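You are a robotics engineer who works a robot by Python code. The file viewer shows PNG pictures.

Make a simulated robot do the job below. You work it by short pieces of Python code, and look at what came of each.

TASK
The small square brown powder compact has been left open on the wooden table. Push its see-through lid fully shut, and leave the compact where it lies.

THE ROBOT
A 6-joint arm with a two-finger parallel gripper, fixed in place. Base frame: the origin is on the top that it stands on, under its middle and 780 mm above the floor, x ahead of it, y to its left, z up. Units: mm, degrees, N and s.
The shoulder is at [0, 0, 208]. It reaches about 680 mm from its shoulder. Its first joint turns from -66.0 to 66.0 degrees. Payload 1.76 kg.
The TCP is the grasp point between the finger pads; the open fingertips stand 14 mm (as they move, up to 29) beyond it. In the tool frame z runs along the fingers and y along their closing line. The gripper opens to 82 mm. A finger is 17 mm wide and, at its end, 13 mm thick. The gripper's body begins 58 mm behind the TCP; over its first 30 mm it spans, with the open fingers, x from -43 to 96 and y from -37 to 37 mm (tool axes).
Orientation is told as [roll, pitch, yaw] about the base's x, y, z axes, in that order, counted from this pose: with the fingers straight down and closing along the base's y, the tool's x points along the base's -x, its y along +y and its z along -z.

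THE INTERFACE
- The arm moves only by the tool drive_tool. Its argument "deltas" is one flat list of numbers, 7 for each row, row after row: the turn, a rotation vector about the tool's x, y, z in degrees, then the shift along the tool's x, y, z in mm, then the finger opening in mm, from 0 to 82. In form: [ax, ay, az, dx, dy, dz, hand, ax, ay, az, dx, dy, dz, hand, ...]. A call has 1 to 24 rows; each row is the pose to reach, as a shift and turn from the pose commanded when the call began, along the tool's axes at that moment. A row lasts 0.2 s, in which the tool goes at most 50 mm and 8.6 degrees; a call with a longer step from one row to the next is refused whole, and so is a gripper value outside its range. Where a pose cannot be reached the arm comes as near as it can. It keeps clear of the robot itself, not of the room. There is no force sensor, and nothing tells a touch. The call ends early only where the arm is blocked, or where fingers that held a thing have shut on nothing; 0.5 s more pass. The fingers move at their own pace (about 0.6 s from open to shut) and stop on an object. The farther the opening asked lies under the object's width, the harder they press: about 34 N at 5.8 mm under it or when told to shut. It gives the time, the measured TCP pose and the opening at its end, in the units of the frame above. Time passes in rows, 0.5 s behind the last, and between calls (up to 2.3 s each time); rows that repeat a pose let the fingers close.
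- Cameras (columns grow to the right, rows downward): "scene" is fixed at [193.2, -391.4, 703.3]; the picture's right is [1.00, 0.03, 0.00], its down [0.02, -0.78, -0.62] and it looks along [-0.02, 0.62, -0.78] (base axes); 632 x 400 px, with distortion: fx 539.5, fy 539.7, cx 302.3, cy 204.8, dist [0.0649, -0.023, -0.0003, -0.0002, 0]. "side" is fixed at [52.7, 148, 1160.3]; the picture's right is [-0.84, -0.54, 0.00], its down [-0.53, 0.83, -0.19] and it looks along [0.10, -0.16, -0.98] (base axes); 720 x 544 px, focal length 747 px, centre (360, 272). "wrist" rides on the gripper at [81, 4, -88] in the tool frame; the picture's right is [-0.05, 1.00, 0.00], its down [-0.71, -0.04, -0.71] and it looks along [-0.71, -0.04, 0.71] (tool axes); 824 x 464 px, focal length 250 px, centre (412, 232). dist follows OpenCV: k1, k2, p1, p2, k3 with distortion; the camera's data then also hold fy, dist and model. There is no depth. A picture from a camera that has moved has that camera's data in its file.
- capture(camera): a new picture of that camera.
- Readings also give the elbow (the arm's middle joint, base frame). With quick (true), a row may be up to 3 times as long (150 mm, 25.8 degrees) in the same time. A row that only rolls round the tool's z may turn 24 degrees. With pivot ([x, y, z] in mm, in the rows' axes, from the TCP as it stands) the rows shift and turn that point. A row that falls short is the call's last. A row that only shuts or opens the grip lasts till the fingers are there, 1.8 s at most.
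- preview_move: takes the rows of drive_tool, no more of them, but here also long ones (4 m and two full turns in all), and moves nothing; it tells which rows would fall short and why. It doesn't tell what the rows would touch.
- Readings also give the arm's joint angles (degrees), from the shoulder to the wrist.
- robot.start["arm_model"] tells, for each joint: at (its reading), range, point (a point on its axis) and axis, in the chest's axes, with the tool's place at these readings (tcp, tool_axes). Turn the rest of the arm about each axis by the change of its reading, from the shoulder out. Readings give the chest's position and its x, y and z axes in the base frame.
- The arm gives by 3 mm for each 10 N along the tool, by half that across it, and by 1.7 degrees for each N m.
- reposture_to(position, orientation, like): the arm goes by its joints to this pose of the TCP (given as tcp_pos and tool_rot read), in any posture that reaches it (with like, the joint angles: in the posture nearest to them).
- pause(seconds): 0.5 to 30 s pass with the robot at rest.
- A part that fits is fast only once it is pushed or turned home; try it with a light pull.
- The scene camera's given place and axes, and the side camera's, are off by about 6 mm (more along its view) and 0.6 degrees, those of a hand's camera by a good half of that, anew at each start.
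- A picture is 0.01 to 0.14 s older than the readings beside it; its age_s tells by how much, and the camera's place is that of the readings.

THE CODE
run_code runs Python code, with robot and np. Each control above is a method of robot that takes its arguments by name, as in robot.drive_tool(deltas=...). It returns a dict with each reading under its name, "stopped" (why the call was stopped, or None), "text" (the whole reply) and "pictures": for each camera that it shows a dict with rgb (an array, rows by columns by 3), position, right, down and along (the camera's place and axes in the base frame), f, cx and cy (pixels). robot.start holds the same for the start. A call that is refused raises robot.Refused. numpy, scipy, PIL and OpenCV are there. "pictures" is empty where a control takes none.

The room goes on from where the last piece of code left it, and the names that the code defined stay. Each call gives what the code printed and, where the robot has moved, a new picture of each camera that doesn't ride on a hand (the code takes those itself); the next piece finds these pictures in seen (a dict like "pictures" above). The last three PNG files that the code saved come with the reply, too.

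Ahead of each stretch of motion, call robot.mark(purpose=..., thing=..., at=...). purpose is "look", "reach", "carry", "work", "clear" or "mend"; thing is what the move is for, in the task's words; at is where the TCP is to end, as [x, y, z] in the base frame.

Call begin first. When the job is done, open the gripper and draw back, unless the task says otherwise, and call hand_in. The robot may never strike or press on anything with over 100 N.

Request:
begin()

```text
The code runs in /workdir/runs/start0.
clock: 0.0
tcp_pos: [347.2, -50.8, 237.1]
tool_rot: [0.0, 0.0, 0.0]
gripper_width: 81.9
joint angles: [8.2, 19.6, 0.0, 72.7, 0.0, 87.7, -8.2]
elbow: [102.2, -14.1, 416.9]
chest position: [-0.2, 0.6, 207.1]
chest axes: [[1.0, 0.0, 0.0], [0.0, 1.0, 0.0], [0.0, 0.0, 1.0]]
at 0 s; pictures: scene, side
```

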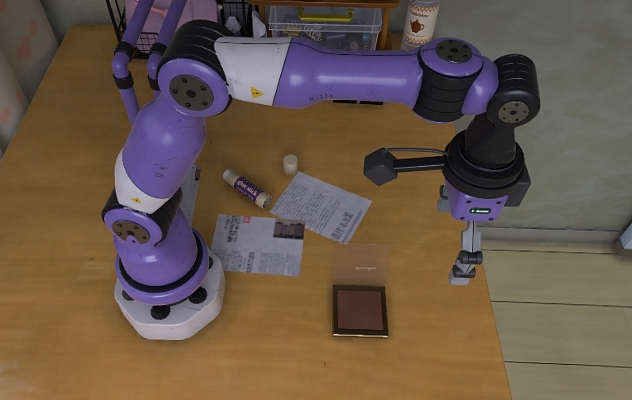

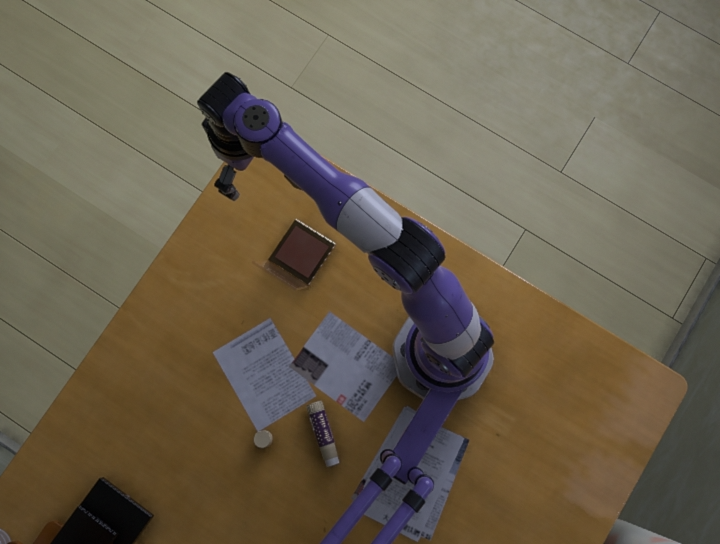

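```python
import cv2
from PIL import Image
print(robot.start.keys())
print(robot.start['arm_model'])
P={}
for c in ['scene','side','wrist']:
    r=robot.capture(camera=c)
    P[c]=r['pictures'][c]
    print(c,{k:v for k,v in P[c].items() if k!='rgb'})
def crop(p,box,s,name):
    im=Image.fromarray(p['rgb']).crop(box)
    im=im.resize((im.width*s,im.height*s),Image.BICUBIC); im.save(name)
crop(P['scene'],(310,230,410,350),8,'a.png')
crop(P['side'],(240,205,350,305),8,'b.png')
crop(P['wrist'],(0,0,824,464),2,'c.png')
```

```text
dict_keys(['stopped', 'text', 'clock', 'tcp_pos', 'tool_rot', 'gripper_width', 'joint angles', 'elbow', 'chest position', 'chest axes', 'pictures', 'arm_model'])
{'at': [8.19, 19.6, 0.0, 72.72, -0.04, 87.68, -8.15], 'range': [[-64.0, 64.0], [-84.0, 118.0], [0.0, 0.0], [2.0, 147.0], [-84.0, 84.0], [-115.0, 115.0], [-172.0, 172.0]], 'point': [[0.0, 0.0, -108.0], [0.0, 0.0, 0.0], [22.9, -3.3, 65.1], [99.6, -14.3, 208.8], [296.4, -42.6, 225.5], [347.4, -49.9, 223.4], [347.4, -49.9, 162.4]], 'axis': [[0.0, 0.0, -1.0], [0.1424, 0.9898, 0.0], [0.0, 0.0, 0.0], [0.1424, 0.9898, 0.0], [-0.04, 0.0058, -0.9992], [0.1417, 0.9899, 0.0], [0.0, 0.0, -1.0]], 'slides': [False, False, False, False, False, False, False], 'tcp': [347.4, -49.9, 29.0], 'tool_axes': [[-1.0, -0.0001, 0.0], [-0.0001, 1.0, 0.0], [0.0, 0.0, -1.0]]}
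scene {'position': array([ 193.2, -391.4,  703.3]), 'right': array([0.9995, 0.0316, 0.    ]), 'down': array([ 0.0248, -0.7842, -0.6201]), 'along': array([-0.0196,  0.6198, -0.7845]), 'f': 539.5, 'cx': 302.3, 'cy': 204.8, 'fy': 539.7, 'dist': array([ 0.0649, -0.023 , -0.0003, -0.0002,  0.    ]), 'model': 'radial', 'age_s': 0.033}
side {'position': array([  52.7,  148. , 1160.3]), 'right': array([-0.8435, -0.5371,  0.    ]), 'down': array([-0.5272,  0.828 , -0.1911]), 'along': array([ 0.1026, -0.1612, -0.9816]), 'f': 747.3, 'cx': 360.0, 'cy': 272.0, 'age_s': 0.042}
wrist {'position': array([266.4, -45.4, 323.7]), 'right': array([ 0.0523,  0.9986, -0.0016]), 'down': array([ 0.7073, -0.036 ,  0.706 ]), 'along': array([ 0.705 , -0.038 , -0.7082]), 'f': 250.1, 'cx': 412.0, 'cy': 232.0, 'age_s': 0.032}
at 3 s; pictures: a.png, b.png, c.png
```

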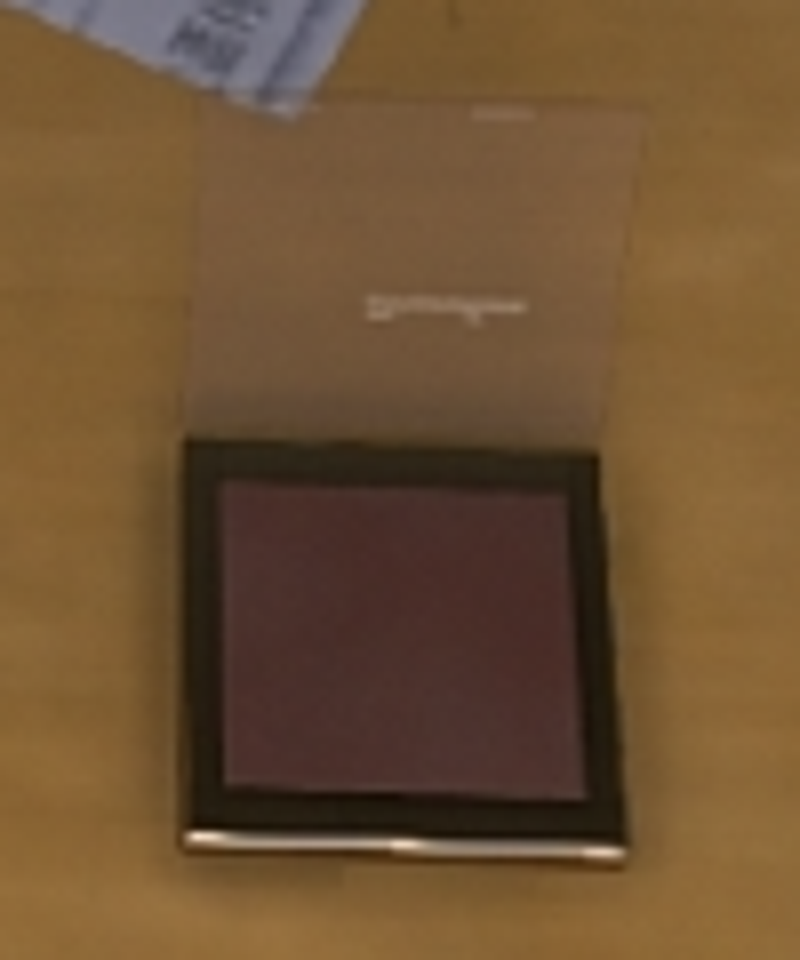

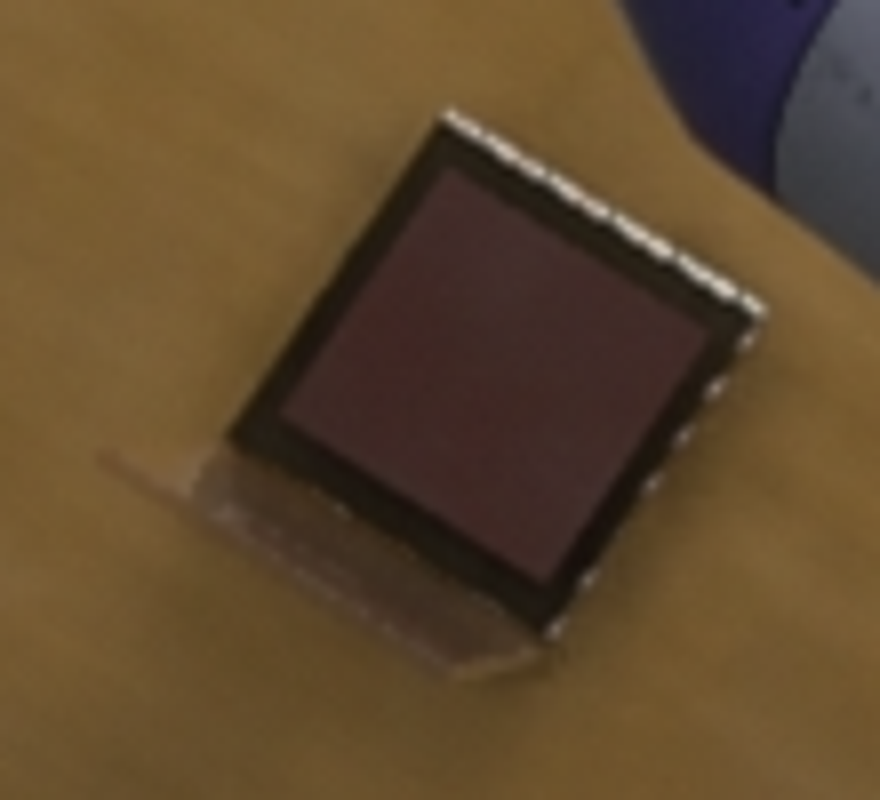

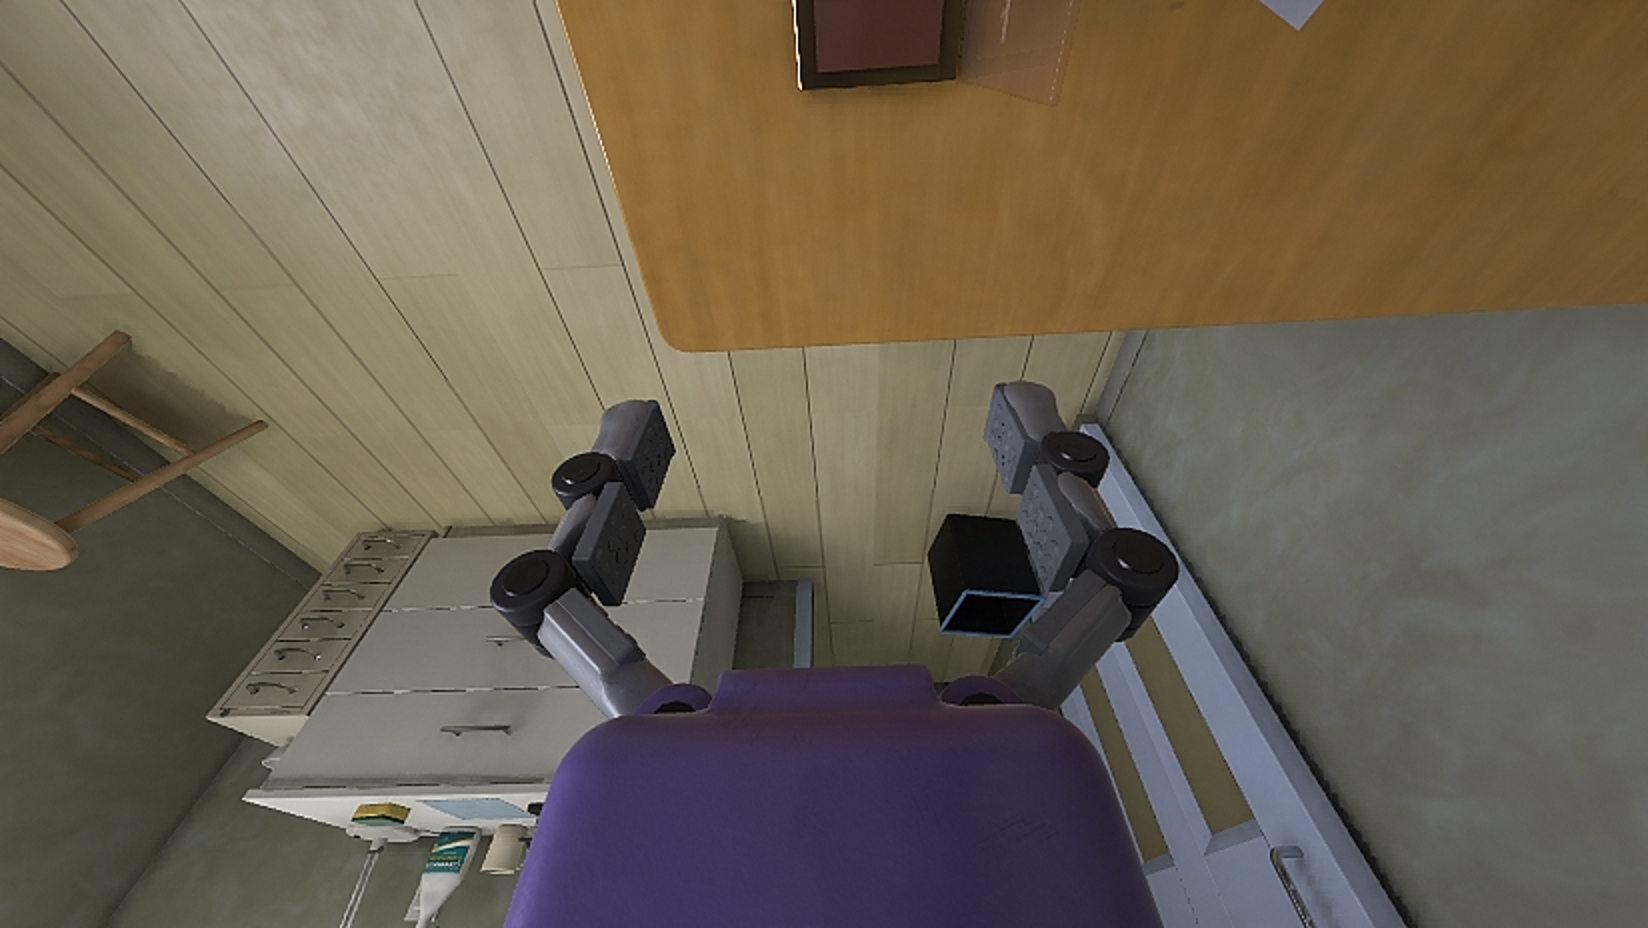

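```python
def ray(p,u,v):
    if 'dist' in p:
        K=np.array([[p['f'],0,p['cx']],[0,p['fy'],p['cy']],[0,0,1]])
        x,y=cv2.undistortPoints(np.array([[[u,v]]],float),K,np.array(p['dist']))[0,0]
    else:
        x,y=(u-p['cx'])/p['f'],(v-p['cy'])/p['f']
    d=p['right']*x+p['down']*y+p['along']; return np.array(p['position'],float),d/np.linalg.norm(d)
def proj(p,X):
    d=np.array(X,float)-p['position']; c=np.array([d@p['right'],d@p['down'],d@p['along']])
    if 'dist' in p:
        K=np.array([[p['f'],0,p['cx']],[0,p['fy'],p['cy']],[0,0,1]])
        return cv2.projectPoints(c[None],np.zeros(3),np.zeros(3),K,np.array(p['dist']))[0][0,0]
    return np.array([p['cx']+p['f']*c[0]/c[2],p['cy']+p['f']*c[1]/c[2]])
def tri(rs):
    A=sum(np.eye(3)-np.outer(d,d) for o,d in rs); b=sum((np.eye(3)-np.outer(d,d))@o for o,d in rs)
    X=np.linalg.solve(A,b); return X.round(1),[round(float(np.linalg.norm(np.cross(X-o,d))),1) for o,d in rs]
def onz(r,z): o,d=r; return (o+d*(z-o[2])/d[2]).round(1)
sc=lambda X,Y: ray(P['scene'],310+(X+.5)/8-.5,230+(Y+.5)/8-.5)
si=lambda X,Y: ray(P['side'],240+(X+.5)/8-.5,205+(Y+.5)/8-.5)
wr=lambda X,Y: ray(P['wrist'],(X+.5)/2-.5,(Y+.5)/2-.5)
pts={'BL':[sc(184,437),si(548,640)],'BR':[sc(598,452),si(228,437),wr(957,80)],'FL':[sc(184,835),si(765,312)],'FR':[sc(627,853),si(445,113),wr(800,88)],
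'LL':[sc(200,92),si(455,678)],'LR':[sc(648,105),si(97,457),wr(1057,104)],
'pBL':[sc(222,482),si(545,583)],'pBR':[sc(566,494),si(281,413),wr(938,66)],'pFL':[sc(224,785),si(712,330)],'pFR':[sc(586,797),si(452,165),wr(817,72)]}
for k,v in pts.items():
    print(k,tri(v),tri(v[:2]),[onz(r,12) for r in v])
crop(P['wrist'],(380,0,560,80),8,'c.png')
```

```text
BL (array([229. ,  17.7,  -2.6]), [3.6, 3.6]) (array([229. ,  17.7,  -2.6]), [3.6, 3.6]) [array([224.8,   8.4,  12. ]), array([230.4,  19.8,  12. ])]
BR (array([308. ,  19. ,  -4.4]), [5.5, 1.6, 4.7]) (array([305.8,  17.7,  -3.9]), [3.2, 3.2]) [array([300.1,   7.8,  12. ]), array([305.5,  19.7,  12. ]), array([310. ,  17.9,  12. ])]
FL (array([228.9, -61.3,  -3. ]), [3.8, 3.8]) (array([228.9, -61.3,  -3. ]), [3.8, 3.8]) [array([224.5, -69.2,  12. ]), array([230.3, -58.1,  12. ])]
FR (array([307.9, -61.2,  -5.5]), [5.3, 1.7, 3.6]) (array([306. , -61.3,  -4.9]), [3.5, 3.5]) [array([299.9, -69.8,  12. ]), array([305.8, -58. ,  12. ]), array([309.2, -60.4,  12. ])]
LL (array([228. ,  41.6,  75.7]), [3.1, 3.1]) (array([228. ,  41.6,  75.7]), [3.1, 3.1]) [array([228.2,  84.7,  12. ]), array([241.5,  35.8,  12. ])]
LR (array([308.2,  43.8,  75.3]), [5.1, 1.9, 3.9]) (array([307. ,  42.6,  73.9]), [3.2, 3.2]) [array([314.6,  84.5,  12. ]), array([325. ,  36.8,  12. ]), array([322.6,  70.3,  12. ])]
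pBL (array([235.9,   8.4,  -2.7]), [3.5, 3.5]) (array([235.9,   8.4,  -2.7]), [3.5, 3.5]) [array([231.7,  -0.7,  12. ]), array([237. ,  10.6,  12. ])]
pBR (array([301.6,   9.1,  -3.8]), [5.5, 1.5, 4.5]) (array([299.2,   8.1,  -2.8]), [3.3, 3.3]) [array([293.7,  -1. ,  12. ]), array([299.4,  10.1,  12. ]), array([304. ,   7.9,  12. ])]
pFL (array([235.7, -52.3,  -1.8]), [3.6, 3.6]) (array([235.7, -52.3,  -1.8]), [3.6, 3.6]) [array([231.4, -59.7,  12. ]), array([237.1, -49.4,  12. ])]
pFR (array([301. , -52.1,  -3.2]), [5.1, 1.1, 4.1]) (array([298.7, -52.5,  -1.9]), [3.0, 3.0]) [array([293.6, -59.8,  12. ]), array([298.8, -49.9,  12. ]), array([303.2, -51.5,  12. ])]
at 3 s; pictures: c.png
```

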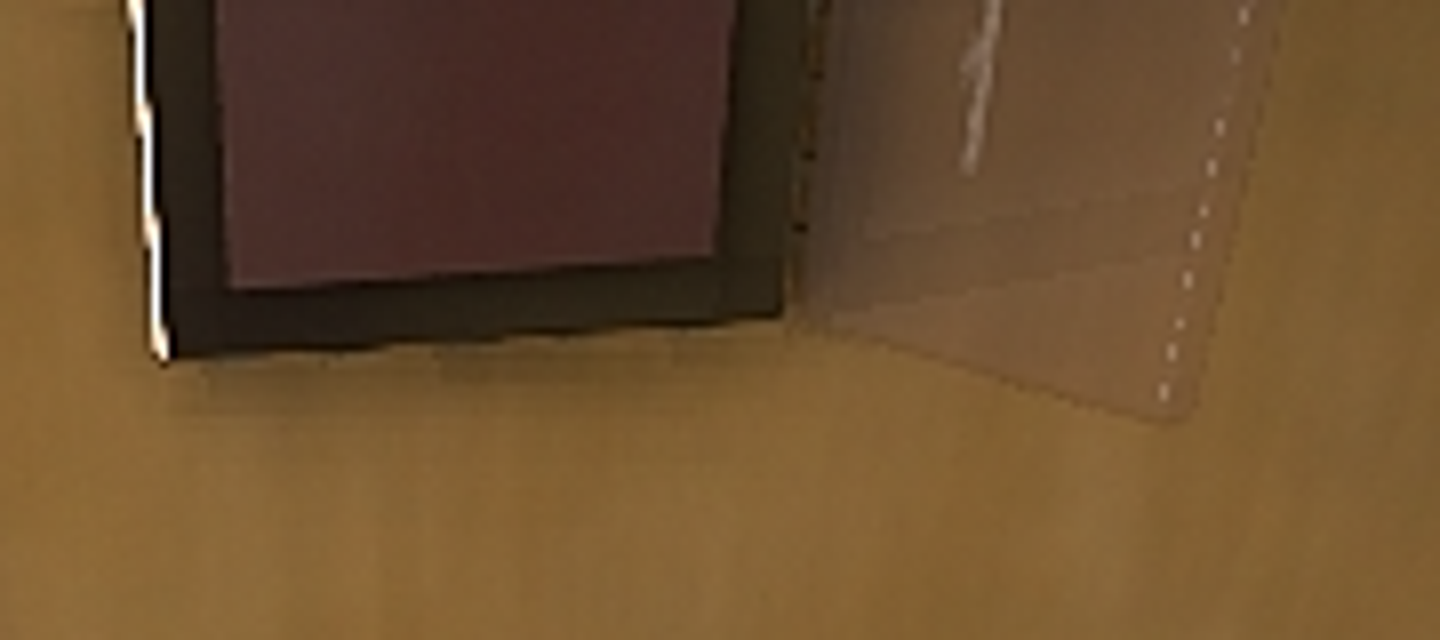

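```python
crop(P['scene'],(195,145,385,290),7,'a.png')
crop(P['side'],(200,300,410,460),6,'b.png')
crop(P['scene'],(420,190,520,300),8,'c.png')
```

```text
at 3 s; pictures: a.png, b.png, c.png
```

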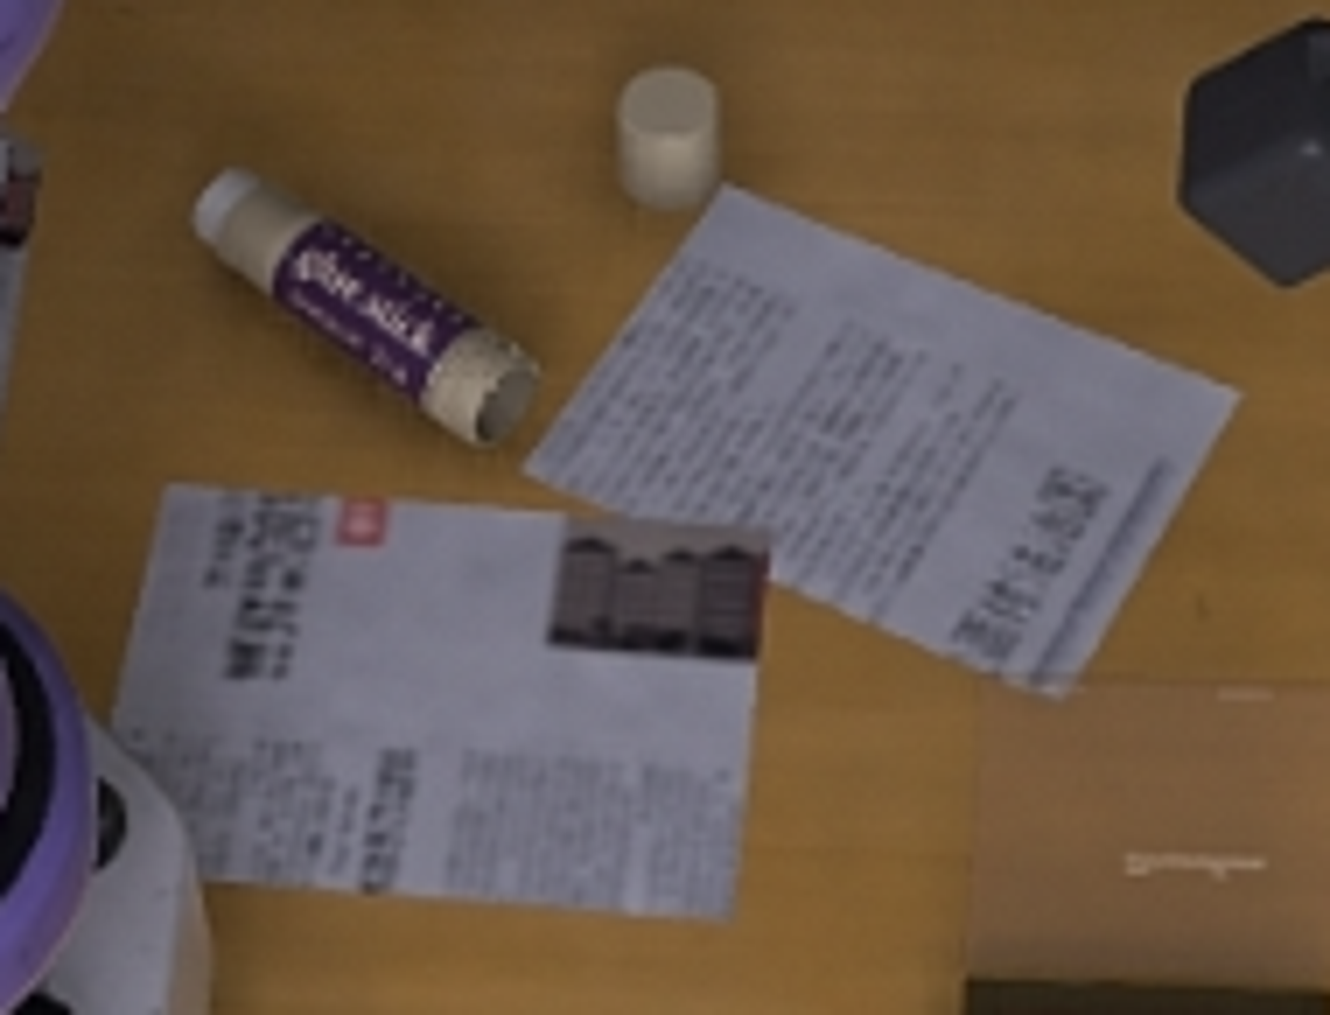

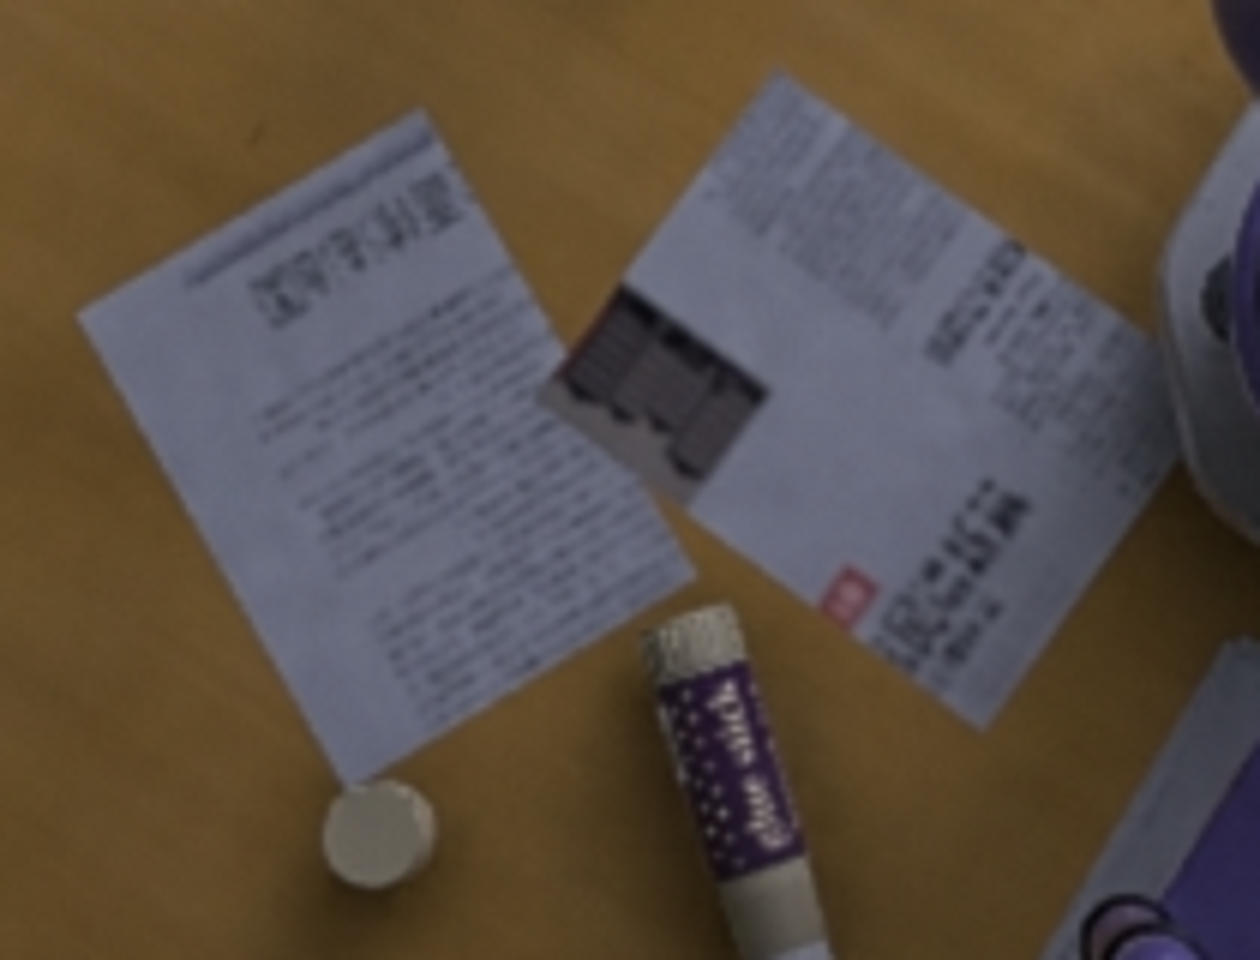

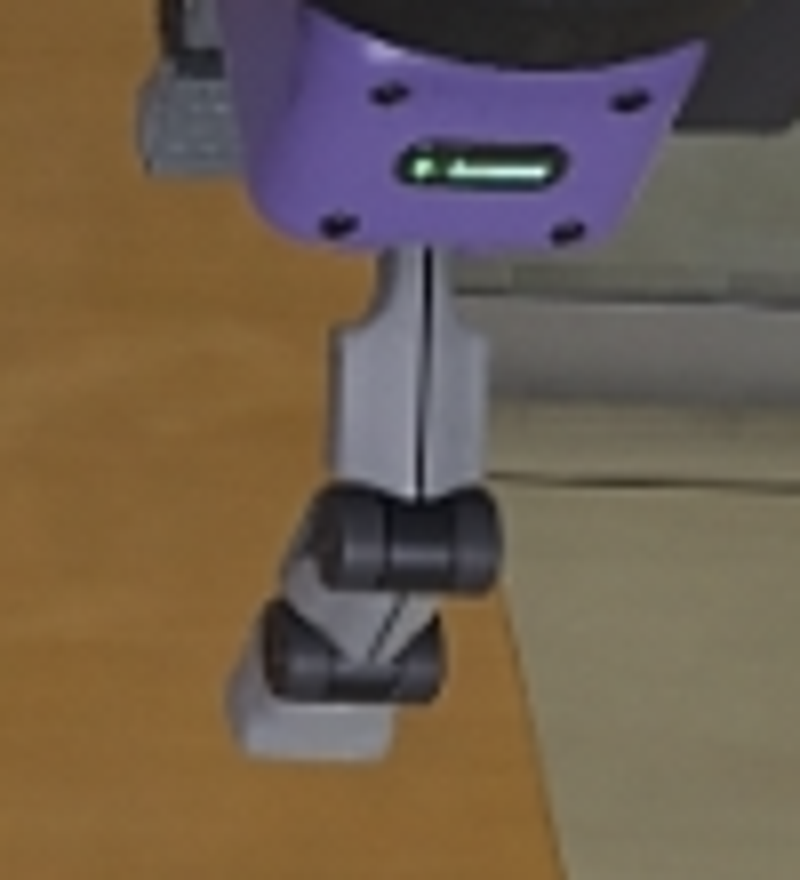

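```python
from scipy.optimize import least_squares
from scipy.spatial.transform import Rotation as Rot
def px(x0,y0,s): return lambda X,Y:(x0+(X+.5)/s-.5,y0+(Y+.5)/s-.5)
s1=px(310,230,8); d1=px(240,205,8); s2=px(195,145,7); d2=px(200,300,6); w1=px(0,0,2); w2=px(380,0,8); s3=px(420,190,8)
obs=[]
def add(n,**k):
    for c,uv in k.items(): obs.append((n,c,np.array(uv)))
add('A1',scene=s2(725,183),side=d2(348,790)); add('A2',scene=s2(1242,396),side=d2(77,317),wrist=w1(1299,30))
add('A3',scene=s2(1063,700),side=d2(421,107)); add('A4',scene=s2(523,470),side=d2(697,575))
add('B1',scene=s2(168,484),side=d2(985,731)); add('B2',scene=s2(773,528),side=d2(538,398)); add('B3',scene=s2(731,919),side=d2(779,68)); add('B4',scene=s2(548,645),side=d2(771,391))
add('cBL',scene=s1(184,437),side=d1(548,640)); add('cBR',scene=s1(598,452),side=d1(228,437),wrist=w2(783,318))
add('cFL',scene=s1(184,835),side=d1(765,312)); add('cFR',scene=s1(627,853),side=d1(445,113),wrist=w2(162,360))
add('LL',scene=s1(200,92),side=d1(455,678)); add('LR',scene=s1(648,105),side=d1(97,457),wrist=w2(1190,425))
add('pBL',scene=s1(222,482),side=d1(545,583)); add('pBR',scene=s1(566,494),side=d1(281,413),wrist=w2(714,255))
add('pFL',scene=s1(224,785),side=d1(712,330)); add('pFR',scene=s1(586,797),side=d1(452,165),wrist=w2(230,290))
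add('tip',scene=s3(148,175))
known={'tip':(np.array([347.2-8,-50.8+41,237.1-14]),2.0)}
def adj(p,x):
    q=dict(p); R=Rot.from_rotvec(np.radians(x[3:])).as_matrix()
    q['position']=p['position']+x[:3]
    for k in ['right','down','along']: q[k]=R@p[k]
    return q
def bundle():
    cams=['scene','side','wrist']; names=sorted({o[0] for o in obs})
    X0=[]
    for n in names:
        rs=[ray(P[c],*uv) for m,c,uv in obs if m==n]
        X0.append(known[n][0] if n in known else tri(rs)[0])
    def camset(x):
        C={c:adj(P[c],x[6*i:6*i+6]) for i,c in enumerate(cams)}
        for c in P:
            if c not in C: C[c]=adj(P[c],x[12:18])
        return C
    def f(x):
        C=camset(x); X=dict(zip(names,x[18:].reshape(-1,3)))
        r=[]
        for n,c,uv in obs: r+=list((proj(C[c],X[n])-uv)/0.5)
        for i,s in enumerate([1,1,.55]): r+=list(x[6*i:6*i+3]/(4*s))+list(x[6*i+3:6*i+6]/(.4*s))
        for n in names:
            if n[0] in 'AB': r.append((X[n][2]-.3)/.3)
            if n in known: r+=list((X[n]-known[n][0])/known[n][1])
        return np.array(r)
    s=least_squares(f,np.r_[np.zeros(18),np.ravel(X0)])
    sd=np.sqrt(np.diag(np.linalg.inv(s.jac.T@s.jac)))
    print('cost',s.cost,s.x[:18].reshape(3,6).round(2))
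    for n,X,e in zip(names,s.x[18:].reshape(-1,3),sd[18:].reshape(-1,3)): print(n,X.round(1),e.round(1))
    return camset(s.x),dict(zip(names,s.x[18:].reshape(-1,3)))
C,X=bundle()
```

```text
cost 7.301907780923321 [[ 1.25  2.24  1.31  0.21 -0.54  0.08]
 [-0.06  0.61 -0.42 -0.14 -0.05  0.19]
 [-0.97 -1.07 -0.14  0.16  0.13 -0.09]]
A1 [173.2 247.1   0.3] [2.  2.3 0.3]
A2 [2.994e+02 1.849e+02 2.000e-01] [1.9 2.1 0.3]
A3 [255.   93.2   0.4] [1.8 2.  0.3]
A4 [128.7 154.5   0.3] [1.9 2.2 0.3]
B1 [ 45.8 147.4   0.3] [2.  2.3 0.3]
B2 [187.9 139.2   0.3] [1.9 2.1 0.3]
B3 [182.3  34.    0.3] [1.8 2.  0.3]
B4 [138.1 104.9   0.3] [1.9 2.1 0.3]
LL [231.   41.5  84.6] [1.7 2.  1.7]
LR [308.9  43.   84.1] [1.6 1.9 1.7]
cBL [232.4  17.6   7.5] [1.8 2.  1.9]
cBR [308.6  17.7   7. ] [1.7 2.  2. ]
cFL [232.4 -60.7   7.2] [1.8 2.  2.1]
cFR [308.7 -60.8   6.7] [1.7 1.9 2. ]
pBL [239.3   8.5   7.5] [1.8 2.  1.9]
pBR [301.9   8.2   8.1] [1.7 2.  2. ]
pFL [239.2 -51.7   8.4] [1.8 2.  2. ]
pFR [301.8 -51.8   9. ] [1.7 1.9 2. ]
tip [339.7  -9.6 223.4] [1.5 1.6 1.8]
at 3 s; pictures: none, as the robot has not moved
```

```python
cmd=np.array([347.3,-50.2,237.0])
def rows(pts,hands):
    out=[]
    if np.isscalar(hands): hands=[hands]*len(pts)
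    for p,h in zip(pts,hands):
        d=np.array(p)-cmd; out+=[0,0,0,-d[0],d[1],-d[2],h]
    return [float(v) for v in out]
def go(pts,hands):
    global cmd
    r=robot.drive_tool(deltas=rows(pts,hands)); cmd=np.array(pts[-1],float); print(r['text']); return r
def bez(ctrl,n):
    from math import comb
    ctrl=np.array(ctrl,float); m=len(ctrl)-1
    t=np.linspace(0,1,400); B=sum(comb(m,i)*(t**i*(1-t)**(m-i))[:,None]*ctrl[i] for i in range(m+1))
    L=np.r_[0,np.cumsum(np.linalg.norm(np.diff(B,axis=0),axis=1))]
    u=np.arange(1,n+1)/n; u=u*u*(3-2*u)
    return np.array([np.interp(u*L[-1],L,B[:,k]) for k in range(3)]).T
path=bez([cmd,[300,30,215],[270.5,74,175],[270.5,72,104]],10)
print(path.round(1))
pv=robot.preview_move(deltas=rows(list(path)+[[270.5,20,100],[270.5,-20,80],[270.5,-45,35]],0)); print(pv['text'])
```

```text
[[344.3 -45.2 235.6]
 [336.3 -31.6 231.4]
 [324.5 -12.  223.9]
 [310.5  11.  212.6]
 [296.   34.  196.2]
 [283.6  53.4 174.4]
 [275.3  65.8 149.4]
 [271.5  71.  126.3]
 [270.6  72.1 110. ]
 [270.5  72.  104. ]]
every row is in reach
at 6 s; pictures: scene, side
```

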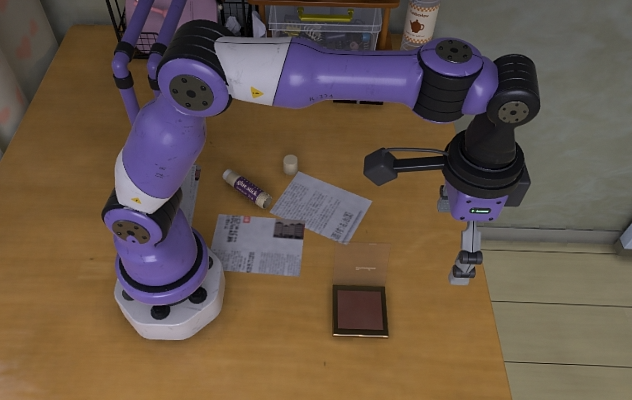

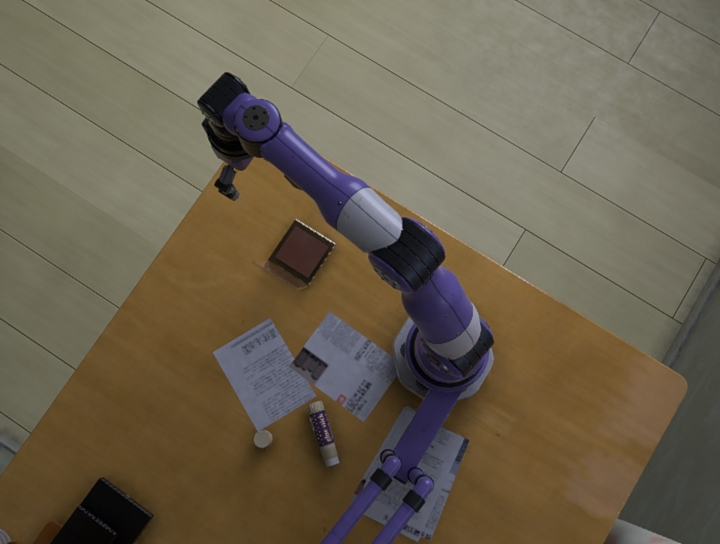

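```python
robot.mark(purpose="reach",thing="see-through lid of the powder compact",at=[270.5,72,104])
r=go(path,0)
P['w2']=robot.capture(camera='wrist')['pictures']['wrist']
print({k:v for k,v in P['w2'].items() if k!='rgb'})
crop(P['w2'],(0,0,824,464),2,'a.png')
crop(P['w2'],(200,0,520,300),4,'b.png')
S2=robot.capture(camera='scene')['pictures']['scene']
crop(S2,(310,170,430,350),6,'c.png')
```

```text
clock: 8.4
tcp_pos: [269.5, 73.8, 103.2]
tool_rot: [0.0, -0.1, 0.0]
gripper_width: 0.0
joint angles: [-15.1, 10.4, 0.0, 117.0, 0.0, 52.5, 15.1]
elbow: [63.4, 16.6, 429.4]
joints allow a turn about the tool's z of: [150.0, -180.0]
chest position: [-0.2, 0.6, 207.1]
chest axes: [[1.0, 0.0, 0.0], [0.0, 1.0, 0.0], [0.0, 0.0, 1.0]]
{'position': array([188. ,  77.8, 191.2]), 'right': array([0.0541, 0.9986, 0.0012]), 'down': array([ 0.7037, -0.0391,  0.7095]), 'along': array([ 0.7085, -0.0376, -0.7047]), 'f': 250.1, 'cx': 412.0, 'cy': 232.0, 'age_s': 0.03}
at 10 s; pictures: scene, side, a.png, b.png, c.png
```

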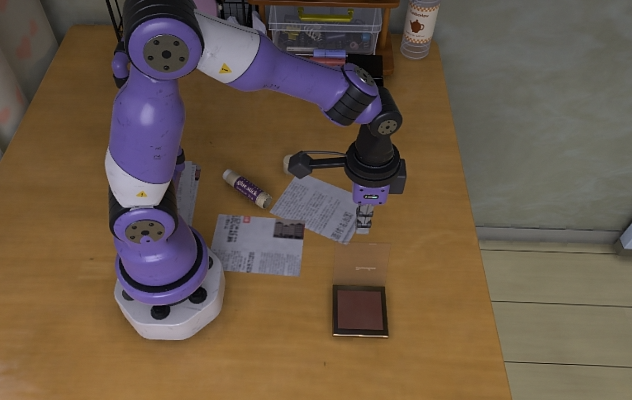

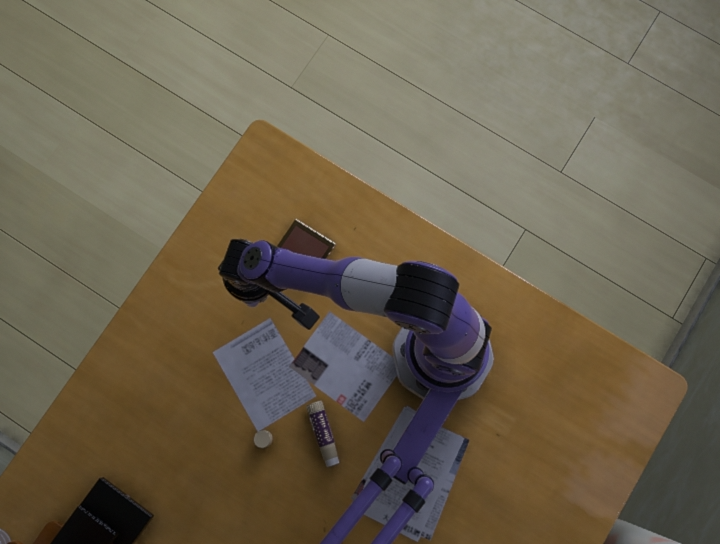

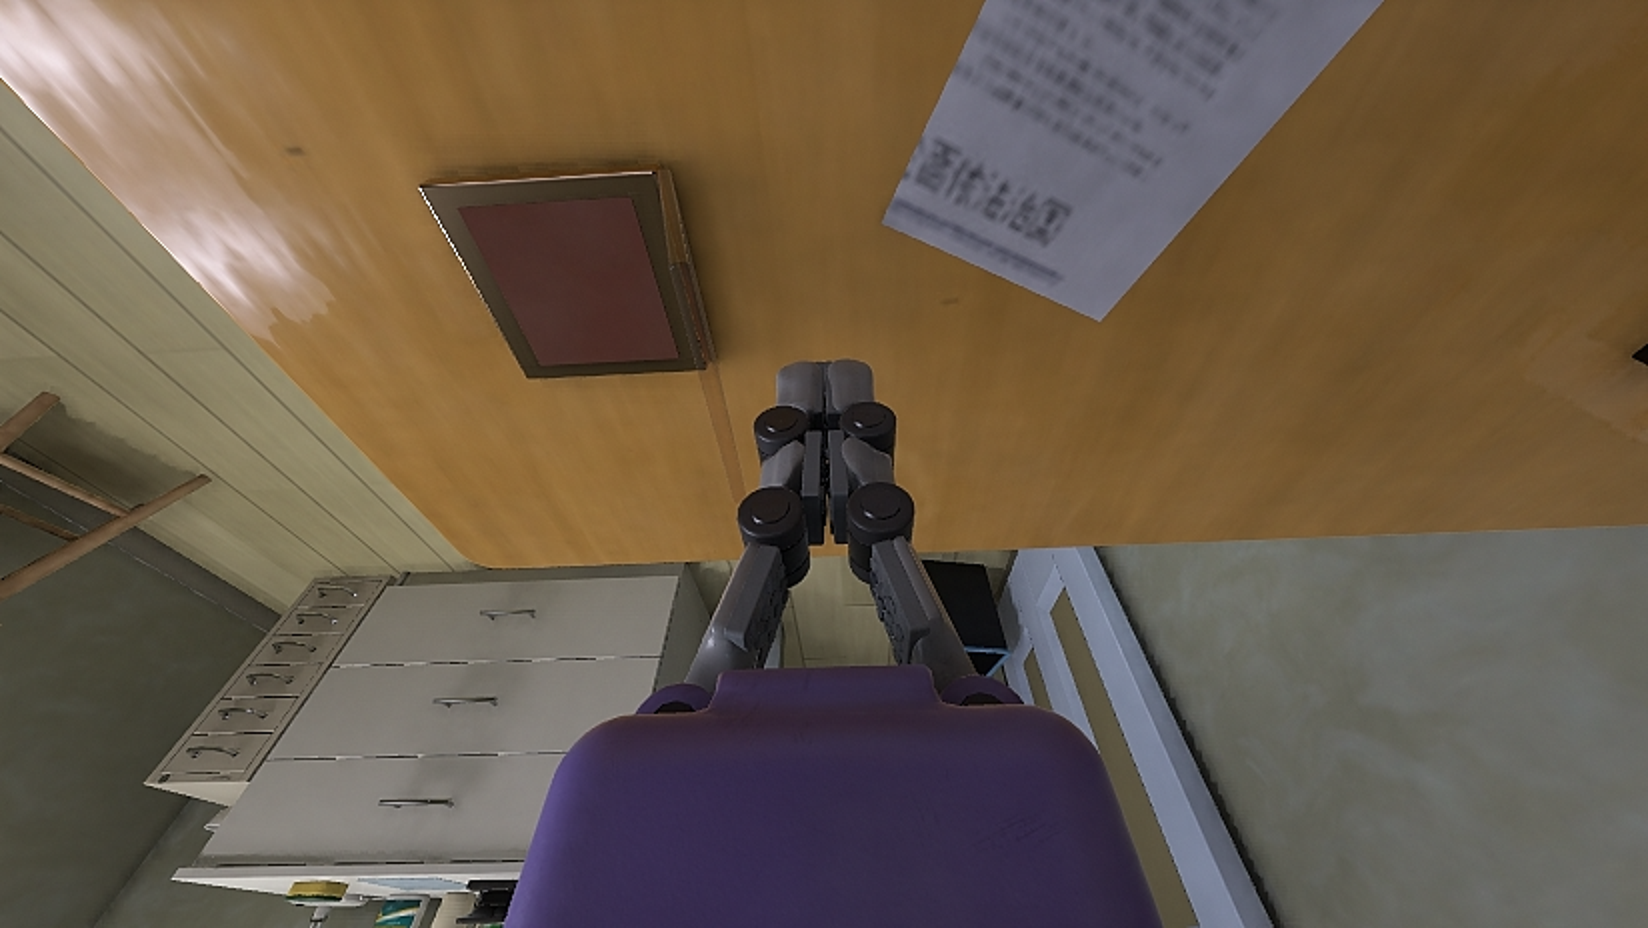

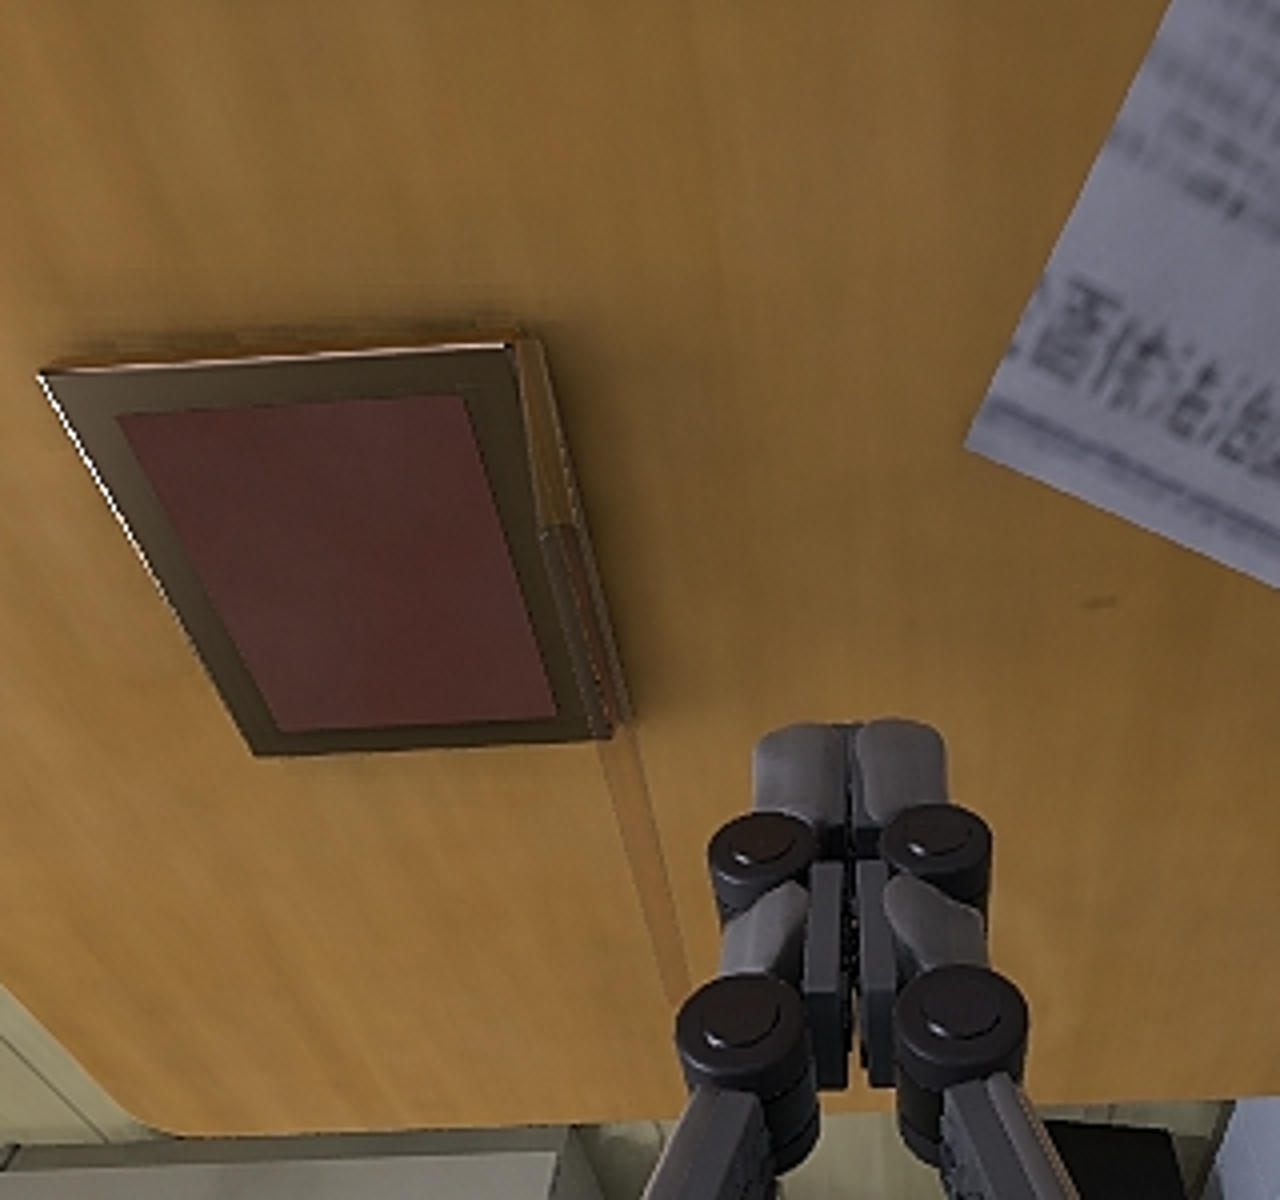

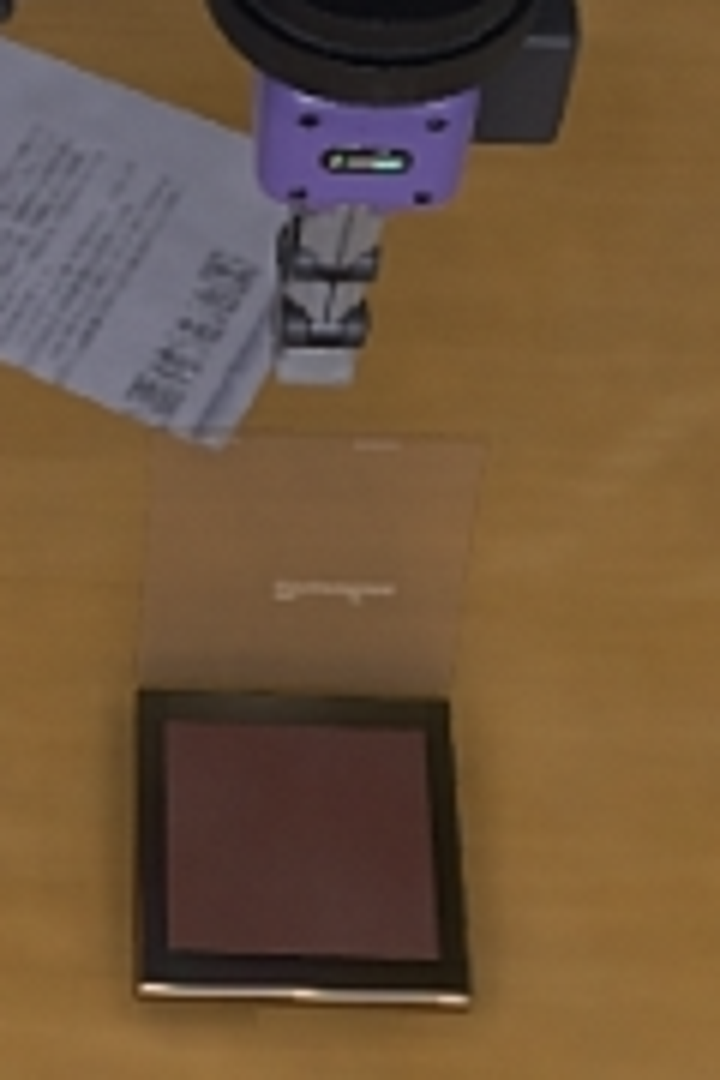

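```python
w3=px(200,0,4); s4=px(310,170,6)
add('A2',w2=w1(1100,321)); add('A3',w2=w3(964,447))
add('cFL',w2=w3(38,375)); add('cFR',w2=w3(254,756)); add('cBL',w2=w3(514,346)); add('cBR',w2=w3(612,739))
add('pFL',w2=w3(117,417)); add('pFR',w2=w3(281,731)); add('pBL',w2=w3(464,394)); add('pBR',w2=w3(556,716))
add('LL',w2=w3(574,526))
C,X=bundle()
def onx(r,x): o,d=r; return (o+d*(x-o[0])/d[0]).round(1)
xl=X['cBL'][0]
for n,uv in dict(lid_in_top=(540,535),lid_out_top=(574,526),lid_in_bot=(520,342),lid_out_bot=(541,341),base_bot=(520,329)).items(): print(n,onx(ray(C['w2'],*w3(*uv)),xl))
print('tip',tri([ray(C['w2'],*w3(765,730)),ray(C['scene'],*s4(280,383))]))
for uv in [(755,745),(790,722),(850,722),(900,718),(945,740)]: print(onx(ray(C['w2'],*w3(*uv)),269.5-8))
for uv in [(640,400),(1020,381)]: print('open',onx(ray(C['wrist'],*w1(*uv)),347.2-8))
for uv in [(709,850),(762,845),(676,1020),(740,1015)]: print('knuckle',onx(ray(C['w2'],*w3(*uv)),269.5-10))
```

```text
cost 14.810805600978481 [[ 1.57  1.24  0.73  0.4  -0.39 -0.05]
 [-0.26  3.15  1.94 -0.14 -0.03  0.03]
 [-0.95 -1.87 -0.43  0.53  0.23 -0.09]]
A1 [173.1 249.6   0.3] [1.8 1.9 0.3]
A2 [2.993e+02 1.873e+02 2.000e-01] [1.7 1.8 0.3]
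A3 [254.6  95.    0.3] [1.6 1.7 0.3]
A4 [128.3 156.9   0.3] [1.8 1.9 0.3]
B1 [ 45.2 150.1   0.3] [1.8 1.9 0.3]
B2 [187.6 141.5   0.3] [1.7 1.8 0.3]
B3 [181.7  35.9   0.3] [1.7 1.8 0.3]
B4 [137.6 107.2   0.3] [1.7 1.8 0.3]
LL [231.2  44.4  82.3] [1.6 1.7 1.1]
LR [308.8  44.4  83.1] [1.6 1.8 1.6]
cBL [232.2  20.    6.1] [1.6 1.7 1.2]
cBR [308.3  19.2   6.9] [1.7 1.8 1. ]
cFL [231.6 -59.3   7.2] [1.6 1.8 1.1]
cFR [308.  -59.7   7.1] [1.7 1.8 1.1]
pBL [238.6  10.    7.4] [1.6 1.7 1.2]
pBR [301.3   9.3   8.2] [1.6 1.8 1. ]
pFL [238.6 -50.    7.4] [1.6 1.8 1.1]
pFR [301.3 -50.4   8.1] [1.7 1.8 1.1]
tip [339.7  -9.4 223.6] [1.5 1.6 1.8]
lid_in_top [232.2  40.4  81.7]
lid_out_top [232.2  43.8  79.8]
lid_in_bot [232.2  20.6   4.1]
lid_out_bot [232.2  24.2   4.3]
base_bot [232.2  18.8  -4. ]
tip (array([262. ,  61.8,  77.7]), [0.4, 0.4])
[261.5  60.5  81.2]
[261.5  65.   76.3]
[261.5  73.   77. ]
[261.5  79.7  76.7]
[261.5  85.2  82.3]
open [339.2 -96.6 222.8]
open [339.2  -2.8 222.6]
knuckle [259.5  56.9 104.4]
knuckle [259.5  62.9 103.9]
knuckle [259.5  55.9 129.2]
knuckle [259.5  62.1 128.9]
at 10 s; pictures: none, as the robot has not moved
```

```python
H=np.array([19.3,7.0])
def tcp_at(th,s=70):
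    t=np.radians(th); c=H+s*np.array([-np.cos(t),np.sin(t)])+8*np.array([np.sin(t),np.cos(t)])
    return [270.5,c[0]+8.5,c[1]+23.3]
path=[[270.5,67,102],[270.5,60,100],[270.5,53,99.5]]+[tcp_at(t) for t in [97,90,83,76,69,62,56,52]]
print(np.round(path,1))
robot.mark(purpose="work",thing="see-through lid of the powder compact",at=[round(float(v),1) for v in path[-1]])
r=go(path,0)
W=robot.capture(camera='wrist')['pictures']['wrist']
crop(W,(250,0,570,300),4,'b.png')
S2=robot.capture(camera='scene')['pictures']['scene']
crop(S2,(310,230,410,350),8,'c.png')
```

```text
[[270.5  67.  102. ]
 [270.5  60.  100. ]
 [270.5  53.   99.5]
 [270.5  44.3  98.8]
 [270.5  35.8 100.3]
 [270.5  27.2 100.8]
 [270.5  18.6 100.2]
 [270.5  10.2  98.5]
 [270.5   2.   95.9]
 [270.5  -4.7  92.8]
 [270.5  -9.   90.4]]
clock: 13.0
tcp_pos: [270.7, -8.0, 89.8]
tool_rot: [0.1, -0.1, 0.0]
gripper_width: 0.0
joint angles: [2.0, 10.3, 0.0, 120.8, -0.2, 48.7, -1.8]
elbow: [66.8, -0.8, 430.5]
joints allow a turn about the tool's z of: [170.0, -170.0]
chest position: [-0.2, 0.6, 207.1]
chest axes: [[1.0, 0.0, 0.0], [0.0, 1.0, 0.0], [0.0, 0.0, 1.0]]
at 14 s; pictures: scene, side, b.png, c.png
```

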